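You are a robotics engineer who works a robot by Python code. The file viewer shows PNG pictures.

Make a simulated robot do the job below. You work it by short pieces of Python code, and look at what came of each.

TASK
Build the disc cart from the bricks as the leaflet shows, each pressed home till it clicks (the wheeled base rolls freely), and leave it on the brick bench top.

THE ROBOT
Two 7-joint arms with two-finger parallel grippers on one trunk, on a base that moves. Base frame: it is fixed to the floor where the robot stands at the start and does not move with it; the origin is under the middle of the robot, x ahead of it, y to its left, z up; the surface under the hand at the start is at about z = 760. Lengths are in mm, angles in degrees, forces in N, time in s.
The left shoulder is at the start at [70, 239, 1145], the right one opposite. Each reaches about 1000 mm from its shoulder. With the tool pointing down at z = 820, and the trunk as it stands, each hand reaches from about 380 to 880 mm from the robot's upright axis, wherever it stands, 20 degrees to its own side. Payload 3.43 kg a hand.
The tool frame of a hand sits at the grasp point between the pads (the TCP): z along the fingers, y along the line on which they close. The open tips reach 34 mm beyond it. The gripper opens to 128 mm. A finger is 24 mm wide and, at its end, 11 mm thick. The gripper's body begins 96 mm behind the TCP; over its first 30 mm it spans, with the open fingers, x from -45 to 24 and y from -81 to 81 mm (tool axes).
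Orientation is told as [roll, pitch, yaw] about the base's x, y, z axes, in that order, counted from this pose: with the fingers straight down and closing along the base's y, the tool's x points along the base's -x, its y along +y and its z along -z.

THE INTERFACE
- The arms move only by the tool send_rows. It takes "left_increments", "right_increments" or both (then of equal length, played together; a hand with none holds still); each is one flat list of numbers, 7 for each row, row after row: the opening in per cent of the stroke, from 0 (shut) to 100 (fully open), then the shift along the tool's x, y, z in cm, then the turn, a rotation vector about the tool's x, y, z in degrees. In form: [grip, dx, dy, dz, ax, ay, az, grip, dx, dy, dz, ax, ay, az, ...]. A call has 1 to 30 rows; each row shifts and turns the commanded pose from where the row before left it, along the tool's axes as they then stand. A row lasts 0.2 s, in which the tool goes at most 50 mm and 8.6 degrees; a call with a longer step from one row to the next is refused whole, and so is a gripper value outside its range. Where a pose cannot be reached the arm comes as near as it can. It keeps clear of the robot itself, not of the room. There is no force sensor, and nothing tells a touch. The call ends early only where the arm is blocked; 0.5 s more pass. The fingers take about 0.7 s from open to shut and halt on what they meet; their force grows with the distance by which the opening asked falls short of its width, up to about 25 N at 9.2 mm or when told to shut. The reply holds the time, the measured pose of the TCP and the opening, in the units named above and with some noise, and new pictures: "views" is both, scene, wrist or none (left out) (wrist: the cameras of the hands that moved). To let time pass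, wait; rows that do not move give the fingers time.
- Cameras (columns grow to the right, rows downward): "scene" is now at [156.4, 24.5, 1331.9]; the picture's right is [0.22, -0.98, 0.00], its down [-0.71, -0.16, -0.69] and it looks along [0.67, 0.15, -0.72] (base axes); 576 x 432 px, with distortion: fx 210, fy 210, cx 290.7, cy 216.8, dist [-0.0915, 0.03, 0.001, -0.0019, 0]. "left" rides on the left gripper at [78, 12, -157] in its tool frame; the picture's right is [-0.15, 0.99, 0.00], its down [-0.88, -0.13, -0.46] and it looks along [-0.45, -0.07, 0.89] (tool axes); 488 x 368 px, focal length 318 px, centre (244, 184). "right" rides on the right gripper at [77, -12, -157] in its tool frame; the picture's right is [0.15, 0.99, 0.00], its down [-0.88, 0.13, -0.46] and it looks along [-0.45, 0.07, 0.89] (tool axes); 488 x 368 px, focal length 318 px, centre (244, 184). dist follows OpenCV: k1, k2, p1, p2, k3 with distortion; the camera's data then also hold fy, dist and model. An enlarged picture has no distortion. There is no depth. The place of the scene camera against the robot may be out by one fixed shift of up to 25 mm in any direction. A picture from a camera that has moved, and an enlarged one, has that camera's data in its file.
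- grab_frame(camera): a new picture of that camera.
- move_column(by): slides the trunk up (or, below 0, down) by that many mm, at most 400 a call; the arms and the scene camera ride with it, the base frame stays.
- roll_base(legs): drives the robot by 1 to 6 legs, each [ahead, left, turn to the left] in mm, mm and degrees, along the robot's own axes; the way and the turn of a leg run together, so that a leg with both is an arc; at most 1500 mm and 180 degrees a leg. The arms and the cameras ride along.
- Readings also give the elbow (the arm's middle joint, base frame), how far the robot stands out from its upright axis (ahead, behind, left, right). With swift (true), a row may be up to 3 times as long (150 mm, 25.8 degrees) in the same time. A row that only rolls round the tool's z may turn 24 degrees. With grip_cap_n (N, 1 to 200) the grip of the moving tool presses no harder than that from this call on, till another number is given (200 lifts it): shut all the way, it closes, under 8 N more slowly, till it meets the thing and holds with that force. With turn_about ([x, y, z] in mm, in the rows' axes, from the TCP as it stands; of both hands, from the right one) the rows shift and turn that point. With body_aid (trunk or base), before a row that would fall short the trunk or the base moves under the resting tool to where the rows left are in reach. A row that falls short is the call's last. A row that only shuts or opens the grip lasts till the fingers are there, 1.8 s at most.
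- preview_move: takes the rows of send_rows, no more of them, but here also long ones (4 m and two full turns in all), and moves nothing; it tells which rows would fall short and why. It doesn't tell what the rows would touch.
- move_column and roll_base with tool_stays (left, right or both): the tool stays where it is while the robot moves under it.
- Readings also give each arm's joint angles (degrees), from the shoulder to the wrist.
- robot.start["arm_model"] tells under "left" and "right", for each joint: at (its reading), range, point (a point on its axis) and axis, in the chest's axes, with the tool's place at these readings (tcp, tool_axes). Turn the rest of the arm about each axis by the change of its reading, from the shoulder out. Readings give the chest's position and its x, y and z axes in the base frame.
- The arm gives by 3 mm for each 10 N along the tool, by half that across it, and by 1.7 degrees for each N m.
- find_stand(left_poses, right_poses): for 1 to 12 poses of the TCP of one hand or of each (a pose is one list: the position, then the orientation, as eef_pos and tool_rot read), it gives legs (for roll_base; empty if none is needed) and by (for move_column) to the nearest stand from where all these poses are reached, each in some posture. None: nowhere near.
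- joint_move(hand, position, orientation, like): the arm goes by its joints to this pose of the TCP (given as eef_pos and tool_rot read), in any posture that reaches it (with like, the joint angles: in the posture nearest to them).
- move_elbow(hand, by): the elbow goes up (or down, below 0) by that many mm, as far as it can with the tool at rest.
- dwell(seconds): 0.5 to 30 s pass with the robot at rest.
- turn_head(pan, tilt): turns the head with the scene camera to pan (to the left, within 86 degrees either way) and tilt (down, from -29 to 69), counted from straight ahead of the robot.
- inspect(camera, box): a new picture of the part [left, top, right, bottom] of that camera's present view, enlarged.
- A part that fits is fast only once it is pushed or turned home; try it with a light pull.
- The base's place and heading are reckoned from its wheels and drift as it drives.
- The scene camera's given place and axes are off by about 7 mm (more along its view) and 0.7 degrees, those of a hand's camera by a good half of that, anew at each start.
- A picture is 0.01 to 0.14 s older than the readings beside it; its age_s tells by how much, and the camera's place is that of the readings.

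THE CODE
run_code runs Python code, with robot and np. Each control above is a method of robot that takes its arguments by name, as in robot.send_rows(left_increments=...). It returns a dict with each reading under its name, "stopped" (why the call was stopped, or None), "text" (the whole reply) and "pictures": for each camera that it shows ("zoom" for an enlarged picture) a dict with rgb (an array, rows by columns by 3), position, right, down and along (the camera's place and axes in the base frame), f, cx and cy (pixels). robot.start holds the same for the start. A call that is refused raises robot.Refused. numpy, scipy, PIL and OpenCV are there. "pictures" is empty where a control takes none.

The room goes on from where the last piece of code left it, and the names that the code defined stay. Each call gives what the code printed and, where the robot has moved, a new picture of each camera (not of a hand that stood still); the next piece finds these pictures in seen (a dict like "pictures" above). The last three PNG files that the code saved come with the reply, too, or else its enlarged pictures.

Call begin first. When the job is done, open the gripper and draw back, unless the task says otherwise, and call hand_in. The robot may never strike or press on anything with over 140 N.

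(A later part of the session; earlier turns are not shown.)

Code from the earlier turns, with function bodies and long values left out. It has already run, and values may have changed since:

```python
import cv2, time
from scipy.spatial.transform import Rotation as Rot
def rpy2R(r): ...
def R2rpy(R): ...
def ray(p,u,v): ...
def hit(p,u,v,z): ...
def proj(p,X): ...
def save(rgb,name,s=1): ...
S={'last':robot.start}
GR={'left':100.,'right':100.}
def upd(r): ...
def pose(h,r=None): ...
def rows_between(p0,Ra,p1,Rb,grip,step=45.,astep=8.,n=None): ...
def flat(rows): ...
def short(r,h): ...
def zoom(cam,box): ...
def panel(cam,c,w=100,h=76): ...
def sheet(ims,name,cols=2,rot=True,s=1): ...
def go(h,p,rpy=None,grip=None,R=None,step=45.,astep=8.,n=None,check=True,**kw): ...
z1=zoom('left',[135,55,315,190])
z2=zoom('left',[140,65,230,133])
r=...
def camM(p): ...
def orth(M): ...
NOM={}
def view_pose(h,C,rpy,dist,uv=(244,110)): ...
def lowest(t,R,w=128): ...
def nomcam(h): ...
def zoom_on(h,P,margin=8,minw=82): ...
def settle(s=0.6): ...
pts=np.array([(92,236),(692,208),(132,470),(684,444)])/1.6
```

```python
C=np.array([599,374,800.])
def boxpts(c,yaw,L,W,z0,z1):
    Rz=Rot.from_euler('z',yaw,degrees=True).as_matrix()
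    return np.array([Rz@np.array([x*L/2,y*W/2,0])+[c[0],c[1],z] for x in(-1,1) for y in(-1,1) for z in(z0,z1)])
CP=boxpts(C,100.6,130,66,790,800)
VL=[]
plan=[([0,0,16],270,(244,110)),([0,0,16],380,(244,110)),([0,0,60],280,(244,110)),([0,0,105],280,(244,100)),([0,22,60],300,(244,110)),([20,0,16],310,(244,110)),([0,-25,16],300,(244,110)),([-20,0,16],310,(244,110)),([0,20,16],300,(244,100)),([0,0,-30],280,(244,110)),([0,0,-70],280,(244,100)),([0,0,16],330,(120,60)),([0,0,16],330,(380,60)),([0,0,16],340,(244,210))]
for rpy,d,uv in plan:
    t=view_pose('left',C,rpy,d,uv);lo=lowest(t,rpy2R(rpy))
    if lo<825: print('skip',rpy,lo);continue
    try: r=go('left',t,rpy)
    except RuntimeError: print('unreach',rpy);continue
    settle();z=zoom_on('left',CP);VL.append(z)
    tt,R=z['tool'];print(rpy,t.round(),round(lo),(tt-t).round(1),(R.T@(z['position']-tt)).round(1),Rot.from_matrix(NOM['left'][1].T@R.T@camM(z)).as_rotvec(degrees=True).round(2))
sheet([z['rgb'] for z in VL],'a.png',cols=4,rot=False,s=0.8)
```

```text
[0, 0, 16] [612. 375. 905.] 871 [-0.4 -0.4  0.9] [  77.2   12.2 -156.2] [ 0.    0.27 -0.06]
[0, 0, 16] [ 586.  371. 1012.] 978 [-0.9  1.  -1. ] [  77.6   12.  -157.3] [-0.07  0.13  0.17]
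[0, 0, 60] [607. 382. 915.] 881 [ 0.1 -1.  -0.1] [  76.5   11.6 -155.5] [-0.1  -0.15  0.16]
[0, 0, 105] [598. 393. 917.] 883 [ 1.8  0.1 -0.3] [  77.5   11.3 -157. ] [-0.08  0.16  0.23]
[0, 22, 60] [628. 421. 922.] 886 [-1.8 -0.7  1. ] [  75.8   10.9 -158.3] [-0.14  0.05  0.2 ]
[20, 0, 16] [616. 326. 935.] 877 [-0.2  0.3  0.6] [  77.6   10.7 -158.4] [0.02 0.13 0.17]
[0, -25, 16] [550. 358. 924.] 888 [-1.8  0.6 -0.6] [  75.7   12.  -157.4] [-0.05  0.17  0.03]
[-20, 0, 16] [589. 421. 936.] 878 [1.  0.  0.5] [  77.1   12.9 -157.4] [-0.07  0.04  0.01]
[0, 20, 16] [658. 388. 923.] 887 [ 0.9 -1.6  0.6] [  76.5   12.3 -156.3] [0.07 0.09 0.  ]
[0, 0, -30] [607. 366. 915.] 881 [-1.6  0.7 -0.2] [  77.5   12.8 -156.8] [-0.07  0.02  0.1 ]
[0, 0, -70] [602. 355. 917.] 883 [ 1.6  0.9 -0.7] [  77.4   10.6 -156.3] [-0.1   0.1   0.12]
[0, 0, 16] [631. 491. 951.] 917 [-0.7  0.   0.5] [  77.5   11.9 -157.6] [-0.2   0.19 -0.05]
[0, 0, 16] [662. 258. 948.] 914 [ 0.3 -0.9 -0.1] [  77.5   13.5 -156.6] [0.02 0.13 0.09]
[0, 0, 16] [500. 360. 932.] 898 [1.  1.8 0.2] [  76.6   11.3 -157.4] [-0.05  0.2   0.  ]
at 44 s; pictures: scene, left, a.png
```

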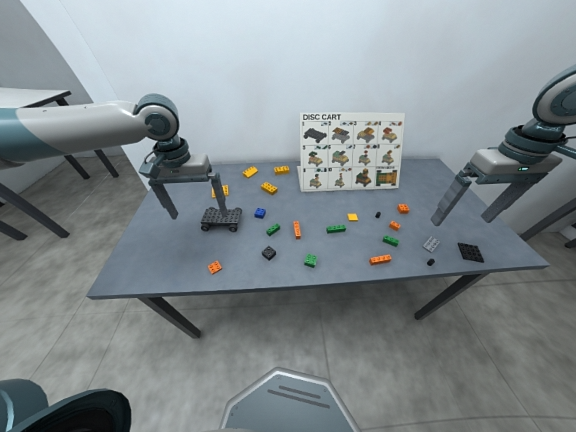

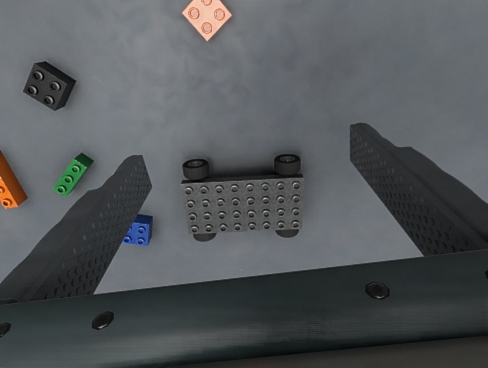

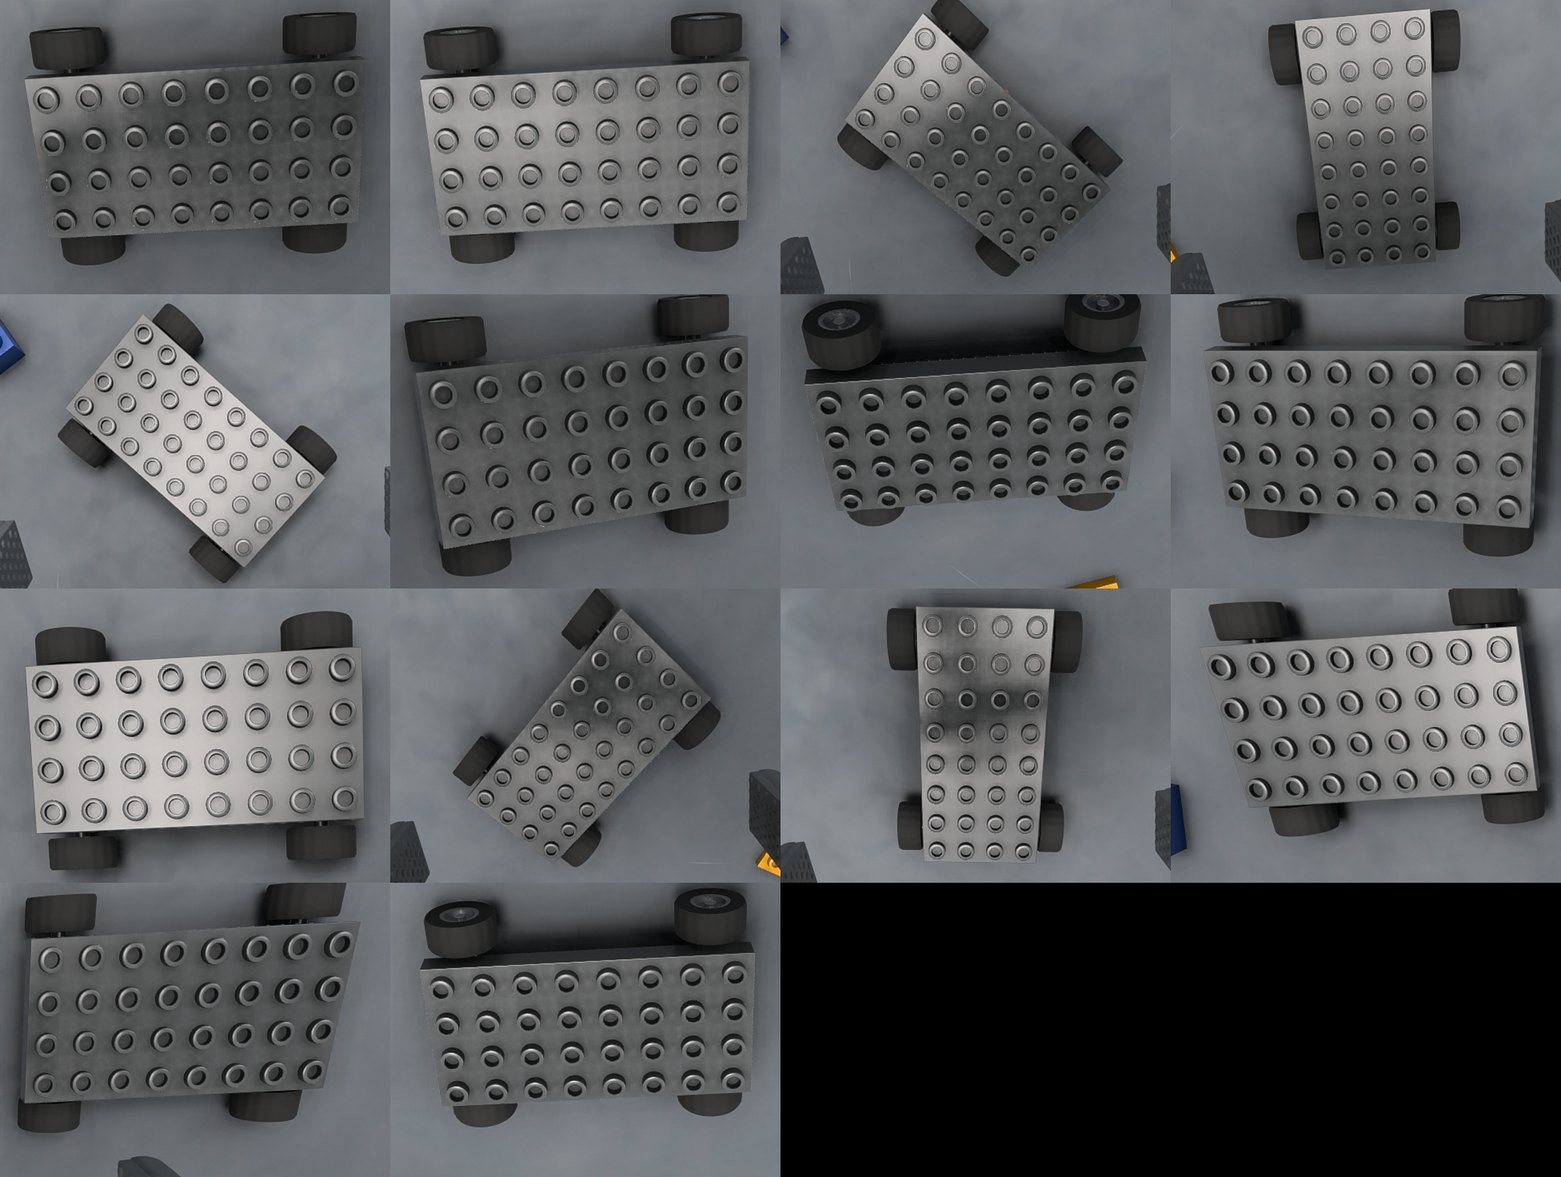

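```python
from scipy import ndimage as ndi, optimize as opt
PIT=16.;HS=3.6;RI=3.0;RO=4.8;GAP=0.1
def Rz(a): return Rot.from_euler('z',a,degrees=True).as_matrix()
def T(R=np.eye(3),t=(0,0,0)):
    M=np.eye(4);M[:3,:3]=R;M[:3,3]=t;return M
def Txyz(x,y,z,yaw=0): return T(Rz(yaw),(x,y,z))
def ap(M,P): return np.asarray(P)@M[:3,:3].T+M[:3,3]
inv=np.linalg.inv
class Mod:
    def __init__(s): s.P=[];s.D=[];s.N1=[];s.N2=[];s.K=[];s.boxes=[]
    def line(s,a,b,n1,n2,k=0,ds=1.5):
        a=np.array(a,float);b=np.array(b,float);L=np.linalg.norm(b-a);n=max(2,int(L/ds))
        for f in (np.arange(n)+.5)/n:
            s.P.append(a+(b-a)*f);s.D.append((b-a)/L);s.N1.append(n1);s.N2.append(n2);s.K.append(k)
    def circ(s,c,r,k=1,n=16,nrm=(0,0,1)):
        for a in (np.arange(n)+.5)*2*np.pi/n:
            s.P.append(np.array(c)+[r*np.cos(a),r*np.sin(a),0]);s.D.append([-np.sin(a),np.cos(a),0]);s.N1.append(nrm)
            s.N2.append(nrm if k!=4 else (np.cos(a),np.sin(a),0));s.K.append(k)
    def done(s):
        for a in 'P D N1 N2'.split(): setattr(s,a,np.array(getattr(s,a),float).reshape(-1,3))
        s.K=np.array(s.K);return s
def mbrick(nx,ny,H,studs=True,bottom=True,vert=True):
    # origin: centre of the top face
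    m=Mod();a=nx*PIT/2-GAP;b=ny*PIT/2-GAP;up=(0,0,1)
    for sx in(-1,1):
        m.line((sx*a,-b,0),(sx*a,b,0),up,(sx,0,0),0)
        if bottom:m.line((sx*a,-b,-H),(sx*a,b,-H),(0,0,-1),(sx,0,0),2)
        m.line((-a,sx*b,0),(a,sx*b,0),up,(0,sx,0),0)
        if bottom:m.line((-a,sx*b,-H),(a,sx*b,-H),(0,0,-1),(0,sx,0),2)
        if vert:
            for sy in(-1,1): m.line((sx*a,sy*b,0),(sx*a,sy*b,-H),(sx,0,0),(0,sy,0),3)
    if studs:
        for i in range(nx):
            for j in range(ny): m.circ(((i-(nx-1)/2)*PIT,(j-(ny-1)/2)*PIT,HS),RI)
    m.boxes=[(np.array([-a,-b,-H]),np.array([a,b,0]))];m.dims=(nx,ny,H)
    return m.done()
def pj(z,X):
    c=(X-z['position'])@camM(z)
    return np.stack([z['f']*c[:,0]/c[:,2]+z['cx']-.5,z['f']*c[:,1]/c[:,2]+z['cy']-.5],1)
def prep(z,sig=0.7):
    key='im%.1f'%sig
    if key not in z:
        im=np.sqrt(z['rgb'].astype(np.float32)+8)*16
        z[key]=cv2.GaussianBlur(im,(0,0),sig)
    return z[key]
def samp(im,uv):
    sh=uv.shape[:-1];u=uv.reshape(-1,2).astype(np.float32);n=len(u);pad=(-n)%1000
    u=np.concatenate([u,np.zeros((pad,2),np.float32)]).reshape(-1,1000,2)
    return cv2.remap(im,u[...,0],u[...,1],cv2.INTER_LINEAR,borderMode=cv2.BORDER_REPLICATE).reshape(-1,3)[:n].reshape(*sh,3)
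def blocked(o,X,occ):
    out=np.zeros(len(X),bool)
    for M,lo,hi in occ:
        Mi=inv(M);oo=ap(Mi,o);d=ap(Mi,X)-oo;d[np.abs(d)<1e-9]=1e-9
        t1=(lo-oo)/d;t2=(hi-oo)/d
        tn=np.minimum(t1,t2).max(1);tf=np.maximum(t1,t2).min(1)
        out|=(tn<tf)&(tn<0.998)&(tf>0)
    return out
def visible(z,m,M,occ=()):
    X=ap(M,m.P);v=z['position']-X;v/=np.linalg.norm(v,axis=1)[:,None];R=M[:3,:3]
    ok=(((m.N1@R.T)*v).sum(1)>0.03)|(((m.N2@R.T)*v).sum(1)>0.03)
    uv=pj(z,X);H,W=z['rgb'].shape[:2]
    ok&=(uv[:,0]>3)&(uv[:,0]<W-4)&(uv[:,1]>3)&(uv[:,1]<H-4)
    oc=list(occ)+[(M,lo+.25,hi-.25) for lo,hi in m.boxes]
    return ok&~blocked(z['position'],X,oc)
def pn(z,m,M,ok):
    X=ap(M,m.P[ok]);uv=pj(z,X);d=pj(z,X+0.1*m.D[ok]@M[:3,:3].T)-uv;d/=np.linalg.norm(d,axis=1)[:,None]+1e-12
    return uv,np.stack([-d[:,1],d[:,0]],1)
def score(z,m,M,ok,sig):
    uv,n=pn(z,m,M,ok);im=prep(z,sig);g=np.linalg.norm(samp(im,uv+n*sig)-samp(im,uv-n*sig),axis=1)
    return np.sqrt(g+2).mean()
def edges(z,m,M,ok,r,sig=0.7):
    uv,n=pn(z,m,M,ok);s=np.arange(-r-1,r+1.01,.5)
    I=samp(prep(z,sig),uv[:,None]+n[:,None]*s[None,:,None])
    g=np.linalg.norm(I[:,2:]-I[:,:-2],axis=2);s=s[1:-1]
    pk=(g[:,1:-1]>=g[:,2:])&(g[:,1:-1]>=g[:,:-2])
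    sc=np.sqrt(g[:,1:-1])*np.exp(-.5*(s[1:-1]/(0.7*r))**2)*pk
    k=sc.argmax(1)+1;i=np.arange(len(k));a,b,c=g[i,k-1],g[i,k],g[i,k+1]
    off=s[k]+.5*np.clip((a-c)/(2*(a-2*b+c)-1e-9),-.5,.5)
    w=np.clip((b-2.0)/6,0,1)*(sc.max(1)>0)
    return uv+n*off[:,None],n,w
def dM(M,x): return T(Rot.from_rotvec(x[3:],degrees=True).as_matrix()@M[:3,:3],M[:3,3]+x[:3])
def fit(zs,m,M,free=(0,1,5),occ=(),rs=(1.2,0.8,0.5,0.4,0.35),prior=None):
    # rs: search radii in mm ; free: world x,y,z,rx,ry,rz
    if isinstance(zs,dict): zs=[zs]
    free=list(free)
    for r in rs:
        obs=[]
        for z in zs:
            k=z['f']/np.linalg.norm(M[:3,3]-z['position'])
            ok=visible(z,m,M,list(occ)+z.get('occ',[]))
            if ok.sum()<4: continue
            e,n,w=edges(z,m,M,ok,max(1.5,round(r*k*2)/2));obs.append((z,ok,e,n,w,k))
        def res(x):
            y=np.zeros(6);y[free]=x;M2=dM(M,y)
            return np.concatenate([((pj(z,ap(M2,m.P[ok]))-e)*n).sum(1)*w/k for z,ok,e,n,w,k in obs])
        so=opt.least_squares(res,np.zeros(len(free)),loss='cauchy',f_scale=max(0.12,r/3),diff_step=None,x_scale=1.0)
        y=np.zeros(6);y[free]=so.x;M=dM(M,y)
    w=np.concatenate([o[4] for o in obs]);rr=np.abs(so.fun)[w>.5]/w[w>.5]
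    return M,dict(n=len(w),good=round(float((rr<0.2).sum()/len(w)),2),med=round(float(np.median(rr)),3),obs=obs)
def coarse(z,m,M,rng=7,yaws=(0,),step=1.,occ=()):
    k=z['f']/np.linalg.norm(M[:3,3]-z['position']);sig=round(max(0.7,k*step*0.4),1);im=prep(z,sig);best=(-1,M)
    g=np.arange(-rng,rng+.01,step);G=np.array([(a,b,0) for a in g for b in g])
    for yw in yaws:
        M1=dM(M,np.array([0,0,0,0,0,yw]));ok=visible(z,m,M1,list(occ)+z.get('occ',[]));uv,n=pn(z,m,M1,ok);X=ap(M1,m.P[ok])
        U=pj(z,(X[None]+G[:,None]).reshape(-1,3)).reshape(len(G),-1,2)
        sc=np.sqrt(np.linalg.norm(samp(im,U+n*sig)-samp(im,U-n*sig),axis=2)+2).mean(1);i=sc.argmax()
        if sc[i]>best[0]: best=(sc[i],dM(M1,np.r_[G[i],0,0,0]))
    return best[1]
def overlay(z,items,s=2,occ=()):
    im=cv2.resize(z['rgb'],None,fx=s,fy=s,interpolation=cv2.INTER_CUBIC)
    cols=[(255,0,255),(0,255,255),(255,0,0),(0,255,0)]
    for k,(m,M) in enumerate(items):
        ok=visible(z,m,M,list(occ)+z.get('occ',[]))
        for u,v in (pj(z,ap(M,m.P[ok]))+.5)*s-.5: cv2.circle(im,(int(round(u*8)),int(round(v*8))),8,cols[k%4],-1,cv2.LINE_AA,3)
    return im
def desc(M):
    e=Rot.from_matrix(M[:3,:3]).as_euler('xyz',degrees=True);return np.r_[M[:3,3],e].round(2)
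mBase=mbrick(8,4,9.6,bottom=False,vert=False)
FL=[]
for z in VL:
    M=coarse(z,mBase,Txyz(599,374,796.4,100.6),rng=9)
    M,i=fit(z,mBase,M,free=(0,1,2,5),rs=(1.5,1.2,.8));M,i=fit(z,mBase,M,free=range(6),rs=(.8,.6,.5,.4));FL.append(M);print(desc(M),i['good'],i['med'])
sheet([overlay(VL[k],[(mBase,FL[k])]) for k in (0,4,6,11)],'a.png',rot=False,s=0.8)
```

```text
[ 5.9960e+02  3.7481e+02  7.9513e+02  3.4000e-01 -0.0000e+00  1.0082e+02] 0.85 0.077
[ 6.0065e+02  3.7433e+02  7.9379e+02 -8.0000e-02 -4.7000e-01  1.0077e+02] 0.79 0.112
[ 5.9942e+02  3.7267e+02  7.9295e+02 -7.0000e-02 -4.7000e-01  1.0072e+02] 0.79 0.091
[ 6.0080e+02  3.7011e+02  7.9287e+02 -7.0000e-02 -8.0000e-01  1.0065e+02] 0.44 0.194
[6.0114e+02 3.7448e+02 7.9219e+02 3.9000e-01 2.8600e+00 1.0067e+02] 0.52 0.184
[ 6.0029e+02  3.7174e+02  7.9645e+02  1.3000e-01 -1.2000e-01  1.0059e+02] 0.85 0.083
[ 5.9823e+02  3.7416e+02  7.9561e+02 -2.6000e-01  7.0000e-02  1.0061e+02] 0.73 0.114
[5.9941e+02 3.7523e+02 7.9398e+02 2.9000e-01 3.3000e-01 1.0064e+02] 0.92 0.093
[ 6.0018e+02  3.7385e+02  7.9336e+02 -6.9000e-01 -3.9000e-01  1.0064e+02] 0.77 0.112
[6.0122e+02 3.7509e+02 7.9466e+02 2.2000e-01 3.4000e-01 1.0056e+02] 0.77 0.091
[ 6.0177e+02  3.7338e+02  7.9376e+02 -1.1000e-01  3.7000e-01  1.0059e+02] 0.73 0.102
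[6.0050e+02 3.7519e+02 7.9496e+02 1.6000e-01 6.2000e-01 1.0065e+02] 0.48 0.174
[ 5.9827e+02  3.7579e+02  7.9446e+02  3.0000e-02 -1.9000e-01  1.0072e+02] 0.82 0.081
[ 6.0018e+02  3.7424e+02  7.9577e+02  0.0000e+00 -2.0000e-02  1.0068e+02] 0.78 0.089
at 44 s; pictures: a.png
```

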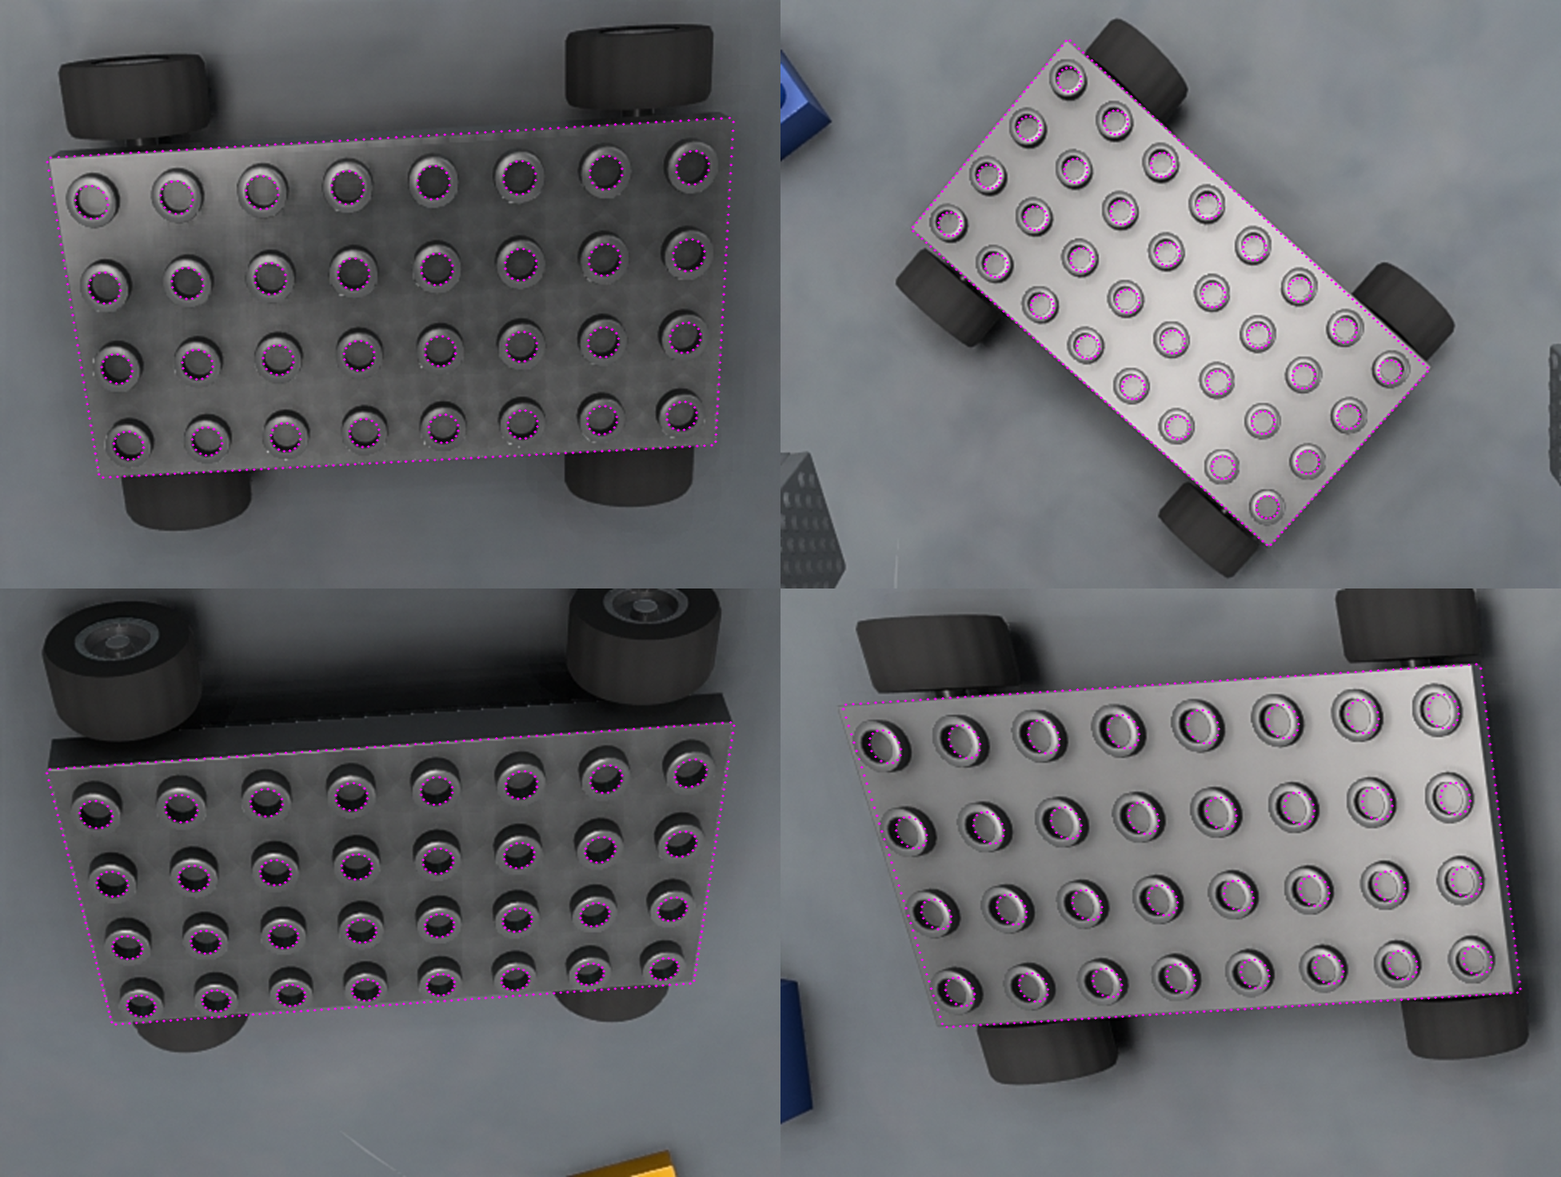

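```python
np.set_printoptions(suppress=True,linewidth=200)
z=zoom_on('left',ap(FL[-1],np.array([[-64,-32,0],[-10,0,0],[-64,0,-20]])))
z3=zoom('left',[170,148,252,210])
sheet([z3['rgb']],'a.png',cols=1,rot=False,s=2.5)
# scan circle radius/height per view
def circscore(z,M,r,h,side):
    m=Mod()
    for i in range(8):
        for j in range(4): m.circ(((i-3.5)*16,(j-1.5)*16,h),r,n=24)
    m.done();X=ap(M,m.P);out=np.cross(m.D,[0,0,1])@M[:3,:3].T;v=z['position']-X;v[:,2]=0;v/=np.linalg.norm(v,axis=1)[:,None]
    d=(out*v).sum(1);ok=d>0.3 if side=='near' else d<-0.3 if side=='far' else d>-2
    return score(z,m,M,ok,0.7)
import matplotlib; matplotlib.use('Agg'); import matplotlib.pyplot as plt
rs_=np.arange(2.2,5.5,.1);hs_=np.arange(-1,5,.2)
fig,ax=plt.subplots(1,2,figsize=(12,6))
for a,side in zip(ax,('near','far')):
    A=np.array([[np.mean([circscore(VL[k],FL[k],r,h,side) for k in (0,5,6,7,12,13)]) for r in rs_] for h in hs_])
    a.imshow(A,origin='lower',extent=[rs_[0]-.05,rs_[-1]+.05,hs_[0]-.1,hs_[-1]+.1],aspect='auto');a.set_title(side)
plt.savefig('b.png')
```

```text
Traceback (most recent call last):
  File "code13", line 14, in <module>
    import matplotlib; matplotlib.use('Agg'); import matplotlib.pyplot as plt
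    ^^^^^^^^^^^^^^^^^
ModuleNotFoundError: No module named 'matplotlib'
at 44 s; pictures: a.png
```

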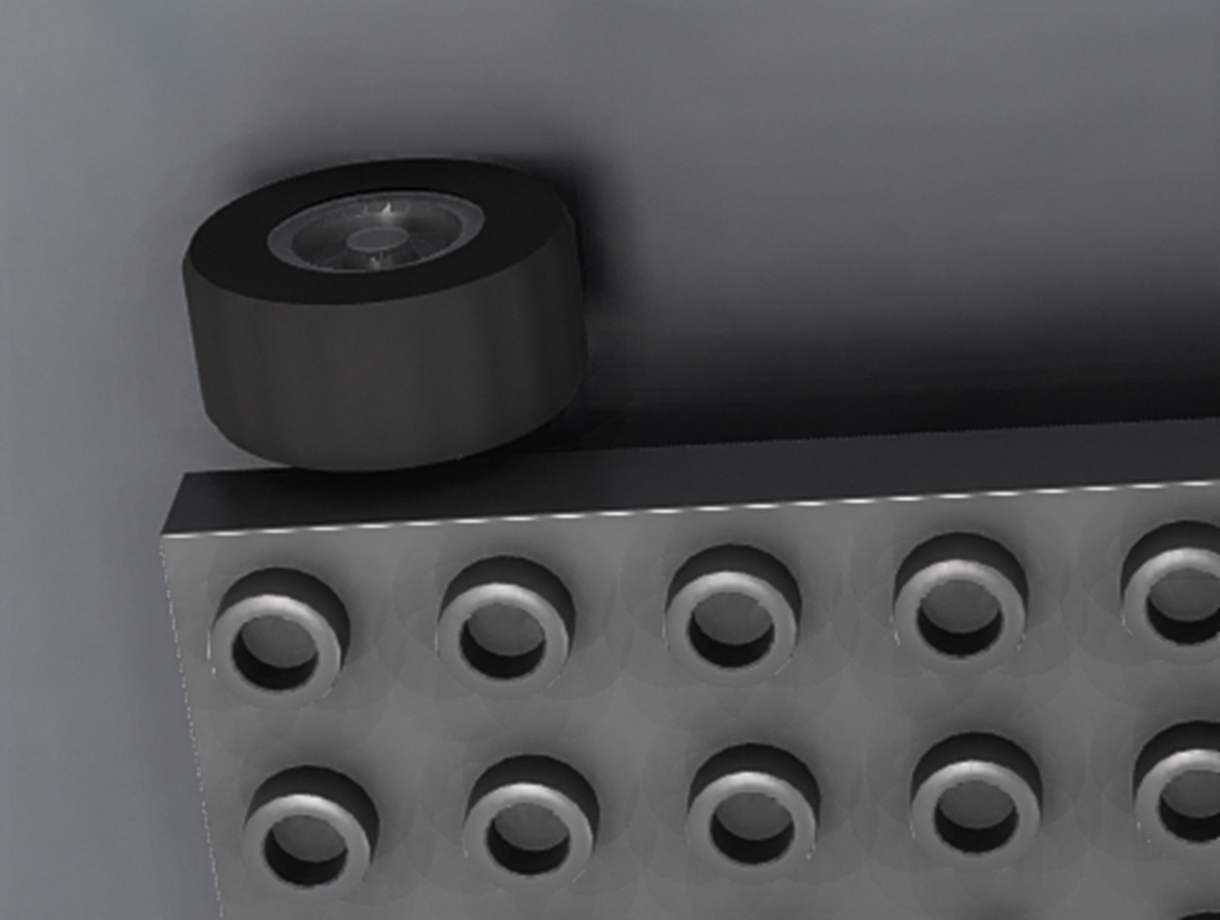

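```python
rs_=np.arange(2.2,5.5,.1);hs_=np.arange(-1,6,.2)
ims=[]
for side in ('near','far'):
    A=np.array([[np.mean([circscore(VL[k],FL[k],r,h,side) for k in (0,6,12,13)]) for r in rs_] for h in hs_])
    pk=(A==ndi.maximum_filter(A,5))
    print(side,sorted([(round(A[i,j],2),round(rs_[j],1),round(hs_[i],1)) for i,j in zip(*np.nonzero(pk))])[::-1][:6])
    ims.append(cv2.resize(cv2.applyColorMap(((A-A.min())/np.ptp(A)*255).astype(np.uint8)[::-1],cv2.COLORMAP_JET)[...,::-1],None,fx=10,fy=10,interpolation=0))
sheet(ims,'b.png',rot=False)
```

```text
near [(np.float32(9.02), np.float64(4.4), np.float64(3.2)), (np.float32(7.27), np.float64(4.7), np.float64(-0.2)), (np.float32(6.86), np.float64(2.4), np.float64(0.2)), (np.float32(6.55), np.float64(3.1), np.float64(4.0)), (np.float32(2.58), np.float64(2.2), np.float64(5.8))]
far [(np.float32(8.76), np.float64(3.0), np.float64(3.6)), (np.float32(6.4), np.float64(2.6), np.float64(1.2)), (np.float32(3.19), np.float64(4.6), np.float64(3.6)), (np.float32(2.65), np.float64(2.2), np.float64(-1.0)), (np.float32(1.98), np.float64(5.4), np.float64(5.8))]
at 44 s; pictures: b.png
```

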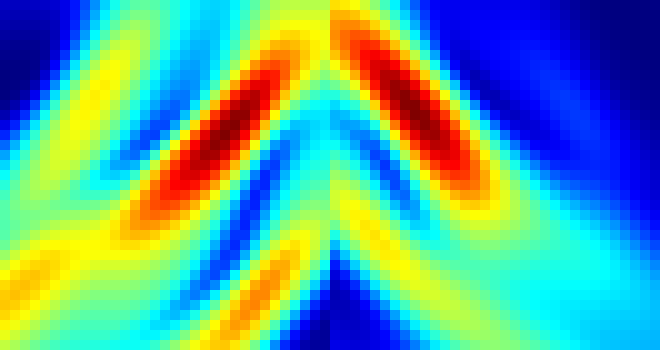

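```python
HS=4.0
ARCS=[(3.0,3.85,1),(4.7,0.,5),(4.45,3.4,5),(4.6,3.7,6),(2.95,0.5,6)]
def addstud(m,x,y,z=0):
    for r,h,k in ARCS: m.circ((x,y,z+h),r,k=k,n=16)
def mbrick(nx,ny,H,studs=True,bottom=True,vert=True):
    m=Mod();a=nx*PIT/2-GAP;b=ny*PIT/2-GAP;up=(0,0,1)
    for sx in(-1,1):
        m.line((sx*a,-b,0),(sx*a,b,0),up,(sx,0,0),0,1.)
        if bottom:m.line((sx*a,-b,-H),(sx*a,b,-H),(0,0,-1),(sx,0,0),2,1.)
        m.line((-a,sx*b,0),(a,sx*b,0),up,(0,sx,0),0,1.)
        if bottom:m.line((-a,sx*b,-H),(a,sx*b,-H),(0,0,-1),(0,sx,0),2,1.)
        if vert:
            for sy in(-1,1): m.line((sx*a,sy*b,0),(sx*a,sy*b,-H),(sx,0,0),(0,sy,0),3,1.)
    if studs:
        for i in range(nx):
            for j in range(ny): addstud(m,(i-(nx-1)/2)*PIT,(j-(ny-1)/2)*PIT)
    m.boxes=[(np.array([-a,-b,-H]),np.array([a,b,0]))];m.dims=(nx,ny,H)
    return m.done()
def visible(z,m,M,occ=()):
    X=ap(M,m.P);v=z['position']-X;v/=np.linalg.norm(v,axis=1)[:,None];R=M[:3,:3]
    ok=(((m.N1@R.T)*v).sum(1)>0.03)|(((m.N2@R.T)*v).sum(1)>0.03)
    d=((np.cross(m.D,[0,0,1])@R.T)*v).sum(1)
    ok&=~((m.K==5)&(d<0.12))&~((m.K==6)&(d>-0.12))
    uv=pj(z,X);H,W=z['rgb'].shape[:2]
    ok&=(uv[:,0]>3)&(uv[:,0]<W-4)&(uv[:,1]>3)&(uv[:,1]<H-4)
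    oc=list(occ)+[(M,lo+.25,hi-.25) for lo,hi in m.boxes]
    return ok&~blocked(z['position'],X,oc)
mBase=mbrick(8,4,9.6,bottom=False,vert=False)
FL=[]
for z in VL:
    best=None
    for z0 in (792.5,794.5,796.5):
        M=coarse(z,mBase,Txyz(600,374,z0,100.65),rng=5,step=.5)
        M,i=fit(z,mBase,M,free=(0,1,2,5),rs=(.6,.5,.4));M,i=fit(z,mBase,M,free=range(6),rs=(.5,.4,.4))
        sc=score(z,mBase,M,visible(z,mBase,M),.7)
        if best is None or sc>best[0]: best=(sc,M,i)
    sc,M,i=best;FL.append(M);print(desc(M),i['good'],i['med'])
def handeye(V,F,use='cam',h='left',M0=None):
    G=np.array([[x,y,2] for x in(-56,0,56) for y in(-24,24)],float)
    UV=[pj(z,ap(M,G)) for z,M in zip(V,F)]
    def cams(x):
        D=T(Rot.from_rotvec(x[3:6],degrees=True).as_matrix(),x[:3]);out=[]
        for z in V:
            Cm=T(orth(camM(z)),z['position']) if use=='cam' else T(z['tool'][1],z['tool'][0])@T(NOM[h][1],NOM[h][0])
            out.append(Cm@D)
        return out
    def res(x):
        M=Txyz(*x[6:10]);o=[]
        for z,Cm,uv in zip(V,cams(x),UV):
            zz=dict(z,position=Cm[:3,3],right=Cm[:3,0],down=Cm[:3,1],along=Cm[:3,2],f=z['f']*(1+x[11]/100))
            o.append((pj(zz,ap(M,G*(1+x[10]/100)))-uv).ravel()/z['f']*np.linalg.norm(Cm[:3,3]-M[:3,3]))
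        return np.concatenate(o+[[x[11]*100]])
    d=desc(F[0]);so=opt.least_squares(res,np.r_[np.zeros(6),d[0],d[1],d[2],d[5],0,0])
    r=so.fun[:-1].reshape(len(V),-1,2);print(use,so.x.round(2),'rms',np.sqrt((r**2).mean()).round(3));print(r.mean(1).round(2).T)
    return so.x
xl=handeye(VL,FL,'cam');_=handeye(VL,FL,'tcp')
```

```text
[599.6  374.81 795.03   0.07   0.07 100.82] 0.81 0.072
[600.46 374.33 794.58   0.11   0.   100.66] 0.78 0.106
[599.43 372.65 792.86  -0.13  -0.48 100.73] 0.77 0.092
[600.49 371.35 793.51  -0.3   -0.6  100.63] 0.74 0.11
[601.2  373.9  794.8   -0.7   -0.07 100.72] 0.69 0.114
[600.29 371.71 796.33  -0.07  -0.12 100.59] 0.84 0.067
[598.32 374.16 795.35  -0.27   0.1  100.6 ] 0.78 0.074
[599.4  375.27 794.03   0.11   0.39 100.63] 0.83 0.092
[600.22 373.89 793.79  -0.78  -0.08 100.69] 0.75 0.115
[601.23 375.09 794.64   0.16   0.46 100.57] 0.73 0.101
[601.78 373.39 793.73  -0.04   0.6  100.6 ] 0.74 0.108
[600.76 373.6  794.96  -0.23   0.53 100.68] 0.78 0.103
[598.27 375.74 794.38  -0.1   -0.13 100.7 ] 0.83 0.067
[600.23 374.24 795.66  -0.1    0.05 100.67] 0.78 0.06
cam [  0.52  -0.26   6.68   0.19  -0.42   0.26 601.23 372.86 791.48 100.3   -1.    -0.  ] rms 0.555
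[[-1.    0.28 -0.07  0.26  0.93  0.8  -0.65 -0.15  0.33 -0.47  0.59 -0.54 -0.78  0.66]
 [ 0.1  -0.18  0.51  0.31 -0.63 -0.13 -0.54  0.23  0.74  0.21 -0.77 -0.47  0.29  0.38]]
tcp [ -3.12   1.28   4.48   0.23   0.12   0.18 601.23 372.22 792.02 100.59  -0.37  -0.  ] rms 0.492
[[ 0.08 -0.07 -1.19  0.88  0.06 -0.19 -0.1   0.13  0.47  0.13 -0.22  0.13 -0.15  0.04]
 [-0.77 -0.54  0.4  -0.57  0.83 -0.67  1.09  0.1   0.1   0.02 -0.15 -0.03 -0.06  0.31]]
at 44 s; pictures: none, as the robot has not moved
```

```python
CMD={h:T(pose(h)[1],pose(h)[0]) for h in ('left','right')}
def rowsM(h,M1,grip,step=45.,astep=8.,n=None,M0=None):
    M0=CMD[h] if M0 is None else M0
    return rows_between(M0[:3,3],M0[:3,:3],M1[:3,3],M1[:3,:3],grip,step,astep,n)
def mv(h,M1,grip=None,step=45.,astep=8.,n=None,check=True,dw=0.0,**kw):
    if grip is not None: GR[h]=grip
    rows=rowsM(h,M1,GR[h],step,astep,n)
    if check and len(rows)<=30:
        t=robot.preview_move(**{h+'_increments':flat(rows)})['text']
        if 'every row is in reach' not in t:
            print('PREVIEW:',t); raise RuntimeError('unreachable')
    for i in range(0,len(rows),30):
        r=upd(robot.send_rows(**{h+'_increments':flat(rows[i:i+30])},views='none',**kw))
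        if r['stopped']:
            print('STOPPED',r['stopped']);CMD[h]=T(pose(h)[1],pose(h)[0]);raise RuntimeError('stopped')
    CMD[h]=M1.copy()
    if dw: settle(dw)
    return r
def TP(p,rpy): return T(rpy2R(rpy),p)
def shift(h,d,**kw):
    M=CMD[h].copy();M[:3,3]+=d;return mv(h,M,**kw)
def setcam(z,Cm):
    return dict(z,position=Cm[:3,3].copy(),right=Cm[:3,0].copy(),down=Cm[:3,1].copy(),along=Cm[:3,2].copy())
HE={h:T(NOM[h][1],NOM[h][0]) for h in NOM}
HE['left']=HE['left']@T(Rot.from_rotvec([.2,0,.2],degrees=True).as_matrix(),[-2.5,1,3])
def shot(h,P,margin=8,minw=82):
    z=zoom_on(h,P,margin,minw);z['cmd']=CMD[h].copy();z['given']=T(orth(camM(z)),z['position'])
    return setcam(z,CMD[h]@HE[h])
MB=Txyz(601,372.5,793,100.6)
mv('left',TP([612,375,900],[0,0,16]),dw=.6)
TS=[]
for d in [(0,0,0),(0,0,0),(.5,0,0),(0,.5,0),(-1,0,0),(0,-1,0),(.5,.5,0),(0,0,-1),(0,0,-20),(0,0,21),(20,0,0),(-20,20,0),(0,-20,0),(0,0,100),(0,0,-100)]:
    shift('left',np.array(d,float),dw=.6)
    z=shot('left',CP);M=coarse(z,mBase,MB,rng=4,step=.5);M,i=fit(z,mBase,M,free=(0,1,2,5),rs=(.8,.6,.5,.4));M6,i=fit(z,mBase,M,free=range(6),rs=(.4,.4));TS.append(z);MB=M
    print(d,desc(M)[[0,1,2,5]],desc(M6)[2:5],i['good'],'read-cmd',(pose('left')[0]-CMD['left'][:3,3]).round(1),S['last']['left_tool_rot'],(z['given'][:3,3]-z['position']).round(1))
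```

```text
(0, 0, 0) [600.34 371.82 792.32 100.3 ] [792.6    0.41   0.44] 0.82 read-cmd [ 1.2  0.5 -0.3] [0.5, -0.3, 16.3] [-2.4 -0.5  2.7]
(0, 0, 0) [600.36 371.85 792.4  100.3 ] [792.64   0.39   0.43] 0.82 read-cmd [ 1.2  0.4 -0.3] [0.5, -0.3, 16.3] [-2.4 -0.5  2.7]
(0.5, 0, 0) [600.86 371.86 792.39 100.3 ] [792.63   0.4    0.42] 0.82 read-cmd [ 0.7  0.4 -0.3] [0.5, -0.3, 16.3] [-2.9 -0.5  2.7]
(0, 0.5, 0) [600.85 372.34 792.35 100.3 ] [792.6    0.39   0.46] 0.81 read-cmd [ 0.7  0.  -0.3] [0.5, -0.3, 16.3] [-2.9 -1.   2.7]
(-1, 0, 0) [600.85 372.55 792.42 100.3 ] [792.69   0.41   0.47] 0.81 read-cmd [-0.8 -2.8  0.4] [0.5, -0.3, 16.3] [-3.5 -1.5  2.2]
(0, -1, 0) [600.59 372.61 792.51 100.3 ] [792.78   0.42   0.44] 0.8 read-cmd [-0.7 -0.6 -0.6] [0.5, -0.3, 16.3] [-1.5 -1.6  1. ]
(0.5, 0.5, 0) [601.11 373.05 792.48 100.3 ] [792.73   0.38   0.41] 0.8 read-cmd [-1.2 -1.1 -0.6] [0.5, -0.3, 16.3] [-2.  -2.   1.1]
(0, 0, -1) [601.32 372.06 792.67 100.3 ] [792.9    0.39   0.44] 0.82 read-cmd [-0.7  0.3 -0.6] [0.5, -0.3, 16.3] [-2.6 -0.8  1.7]
(0, 0, -20) [601.32 372.4  792.04 100.3 ] [792.26   0.51   0.36] 0.82 read-cmd [-1.9  0.   0.7] [0.3, -0.2, 16.2] [-2.5 -1.6  1.4]
(0, 0, 21) [601.36 372.1  791.47 100.3 ] [791.73   0.39   0.44] 0.82 read-cmd [-1.1 -1.3  0.8] [0.4, -0.2, 16.3] [-3.6  0.3  3.5]
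(20, 0, 0) [601.38 372.77 791.66 100.3 ] [791.89   0.42   0.26] 0.8 read-cmd [-1.6 -1.7  0.7] [0.4, -0.2, 16.3] [-2.6 -1.4  3.1]
(-20, 20, 0) [601.56 372.41 792.23 100.29] [792.39   0.46   0.56] 0.82 read-cmd [-1.8 -0.5  1.3] [0.3, -0.2, 16.5] [-1.5 -1.1  2.8]
(0, -20, 0) [601.57 372.51 791.92 100.3 ] [792.13   0.43   0.39] 0.82 read-cmd [-0.6 -0.5  0.3] [0.3, -0.2, 16.5] [-4.  -1.5  2.9]
(0, 0, 100) [600.74 372.26 792.1  100.3 ] [792.37   0.46   0.24] 0.77 read-cmd [-0.9 -2.3 -0.2] [0.3, -0.2, 16.5] [-2.  -1.5  1.8]
(0, 0, -100) [600.97 372.52 792.62 100.31] [792.88   0.41   0.46] 0.81 read-cmd [-0.3 -1.1  0.4] [0.3, -0.2, 16.5] [-2.9 -0.3  2.2]
at 64 s; pictures: scene, left, 157_zoom.png, 161_zoom.png, 165_zoom.png
```

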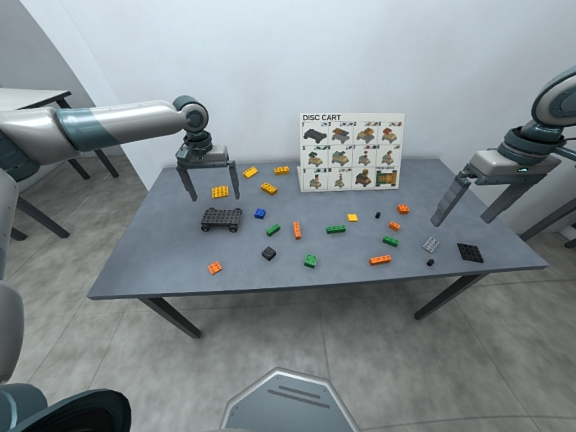

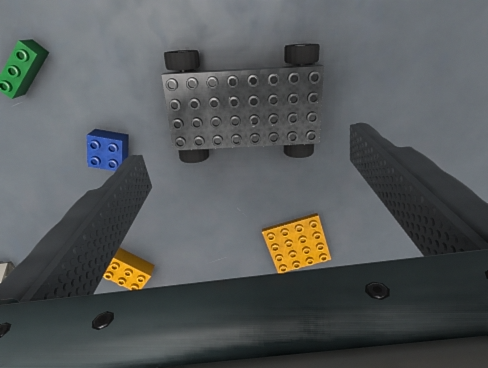

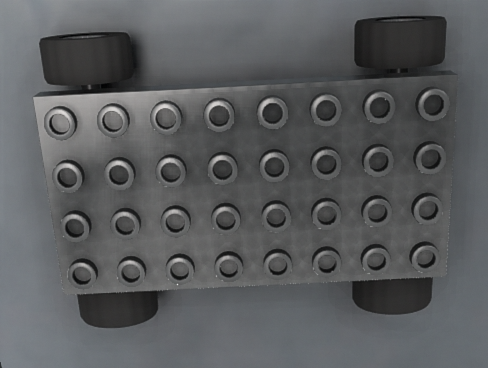

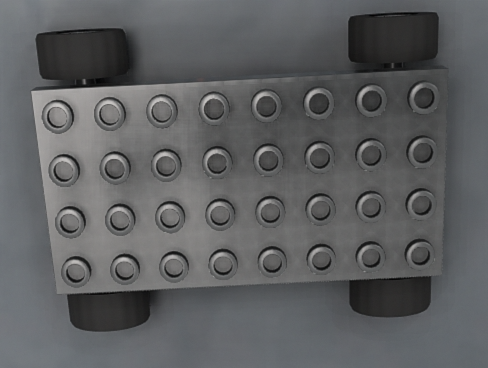

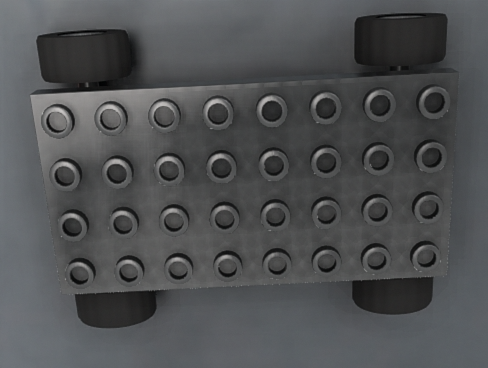

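```python
def fuse(h,g=0.4,gr=0.5):
    t,R=pose(h);M=CMD[h]
    d=t-M[:3,3];rv=Rot.from_matrix(R@M[:3,:3].T).as_rotvec()
    if np.linalg.norm(d)>4: g=1
    if np.linalg.norm(rv)>np.radians(1): gr=1
    CMD[h]=T(Rot.from_rotvec(rv*gr).as_matrix()@M[:3,:3],M[:3,3]+g*d)
def resync():
    for h in CMD: CMD[h]=T(pose(h)[1],pose(h)[0])
resync()
mv('left',TP([500,330,1000],[0,0,0]));mv('right',TP([500,-330,1000],[0,0,0]))
r=upd(robot.turn_head(pan=0,tilt=69));print(r['text'])
```

```text
time: 68.8
left_eef_pos: [499.0, 329.6, 1000.6]
left_tool_rot: [0.1, -0.2, -0.5]
left_width: 128.1
left_joint angles: [104.5, 61.8, -93.1, 120.6, 100.5, -94.6, 58.6]
left_elbow: [297.5, 603.5, 1204.4]
right_eef_pos: [499.3, -328.9, 1000.0]
right_tool_rot: [0.1, 0.2, -0.1]
right_width: 127.9
right_joint angles: [96.6, 61.3, -83.2, 120.1, -80.7, 99.2, -120.2]
right_elbow: [300.1, -598.9, 1177.8]
trunk travel left (down, up): [-629.0, 311.0]
robot x, y, heading: [-2.2, -2.7, 0.0]
stands out: [555.0, 299.0, 675.0, 674.0]
chest position: [3.3, -1.3, 1146.5]
chest axes: [[1.0, 0.0, -0.0035], [0.0, 1.0, 0.0], [0.0035, 0.0, 1.0]]
head pan, tilt: [0.1, 68.8]
at 69 s; pictures: scene, right, left
```

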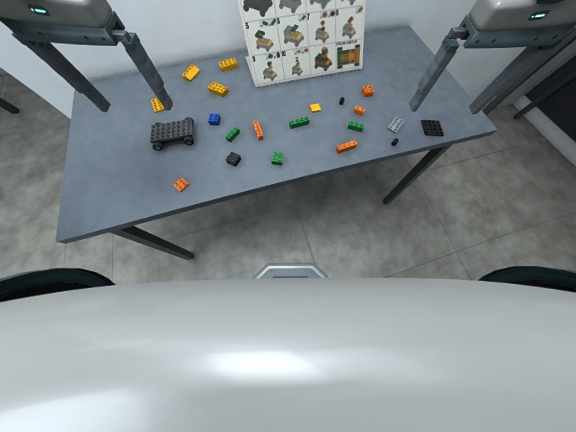

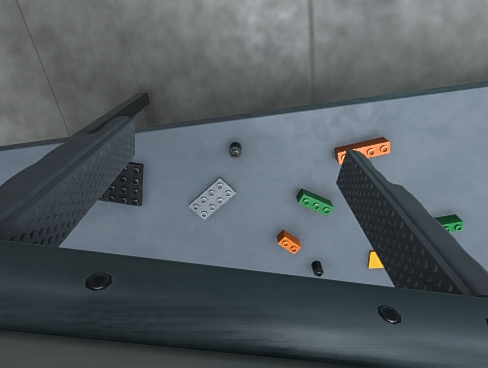

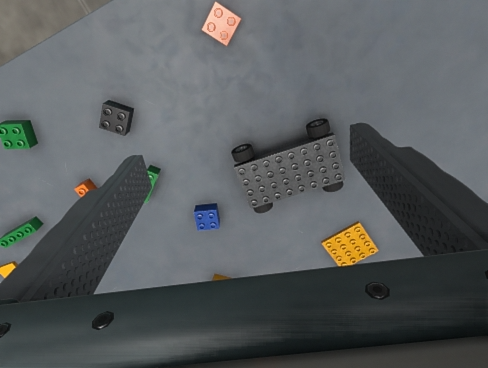

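```python
p=seen['right'];a=hit(p,486,81,760);b=hit(p,136,132,760);print(a,b)
d=(a-b)/np.linalg.norm(a-b);n=np.array([d[1],-d[0],0]);print(np.degrees(np.arctan2(n[1],n[0])),a@n)
r=upd(robot.roll_base(legs=[[0,0,16.5],[130,120,0]]));print(r['text'])
r=upd(robot.turn_head(pan=0,tilt=50));resync()
```

```text
[442.4135417  -43.10152321 760.        ] [ 567.50655523 -459.84675779  760.        ]
16.708002839712634 411.34443851328024
time: 71.7
left_eef_pos: [475.8, 607.4, 998.7]
left_tool_rot: [-0.1, -0.1, 15.9]
left_width: 128.1
left_joint angles: [104.4, 61.8, -93.1, 120.6, 100.5, -94.6, 58.6]
left_elbow: [201.8, 808.6, 1201.0]
right_eef_pos: [663.7, -26.5, 998.7]
right_tool_rot: [0.1, 0.5, 16.2]
right_width: 127.9
right_joint angles: [96.6, 61.3, -83.2, 120.0, -80.7, 99.2, -120.2]
right_elbow: [550.0, -339.8, 1176.4]
trunk travel left (down, up): [-628.0, 312.0]
robot x, y, heading: [86.2, 146.7, 16.3]
stands out: [556.0, 299.0, 675.0, 673.0]
chest position: [93.7, 150.8, 1145.1]
chest axes: [[0.9597, 0.2811, -0.0041], [-0.2811, 0.9597, -0.0006], [0.0038, 0.0018, 1.0]]
head pan, tilt: [0.1, 68.8]
at 73 s; pictures: scene, right, left
```

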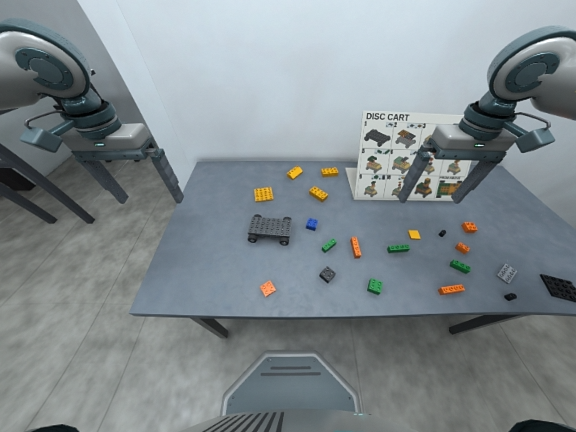

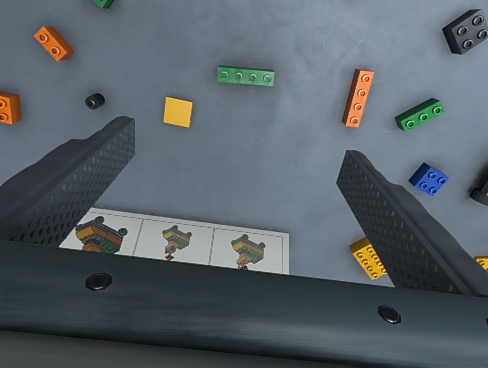

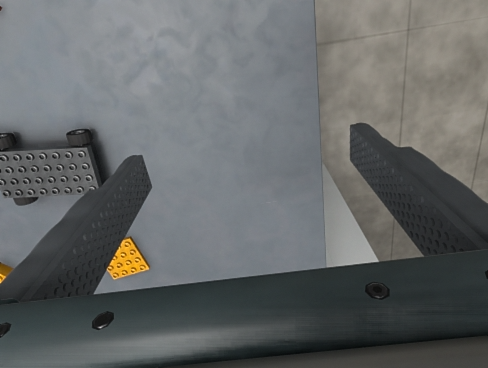

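```python
C=np.array([601,373,795.]);CP=boxpts(C,100.6,136,72,790,800)
def calviews(h,plan):
    V=[]
    for rpy,d,uv in plan:
        t=view_pose(h,C,rpy,d,uv);lo=lowest(t,rpy2R(rpy))
        if lo<825: print('skip',rpy,lo);continue
        try: mv(h,TP(t,rpy),dw=.6)
        except RuntimeError: print('unreach',rpy);continue
        fuse(h);V.append(zoom_on(h,CP))
    return V
mv('left',TP([430,700,1000],[0,0,16]))
mv('right',TP([600,250,1000],[0,0,16]))
planR=[([0,0,16],260,(244,110)),([0,0,60],260,(244,110)),([0,0,105],265,(244,100)),([-25,0,105],300,(244,100)),([0,-25,105],290,(244,100)),([0,0,150],270,(244,110)),([0,20,105],290,(244,100)),([25,0,60],300,(244,100)),([25,0,16],300,(244,110)),([0,-28,16],290,(244,110)),([0,22,16],290,(244,100)),([0,0,16],380,(244,110)),([0,0,-30],265,(244,110)),([0,0,-75],265,(244,100)),([0,0,-30],330,(120,70)),([0,0,16],330,(380,70)),([0,0,16],330,(244,210))]
VR=calviews('right',planR)
print(len(VR));sheet([z['rgb'] for z in VR],'a.png',cols=6,rot=False,s=0.4)
```

```text
PREVIEW: right hand would fall short: row 6 (row 6: joint 7 at its end (1 is at the shoulder); short by 2.0 mm and 8.0 degrees; another posture of the arm reaches the last pose; with body_aid the robot looks for a place from which the rows are in reach)
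unreach [0, 0, 105]
PREVIEW: right hand would fall short: row 4, 5 (row 4: joint 7 at its end (1 is at the shoulder); short by 7.0 mm and 4.0 degrees; another posture of the arm reaches the last pose; with body_aid the robot looks for a place from which the rows are in reach)
unreach [0, -25, 105]
PREVIEW: right hand would fall short: row 3, 4, 5, 6, 7 (row 3: joint 7 at its end (1 is at the shoulder); short by 6.0 mm and 5.0 degrees; another posture of the arm reaches the last pose; with body_aid the robot looks for a place from which the rows are in reach)
unreach [0, 0, 150]
PREVIEW: right hand would fall short: row 3, 4 (row 3: joint 7 at its end (1 is at the shoulder); short by 11.0 mm and 4.0 degrees; another posture of the arm reaches the last pose; with body_aid the robot looks for a place from which the rows are in reach)
unreach [0, 20, 105]
13
at 109 s; pictures: scene, right, left, a.png
```

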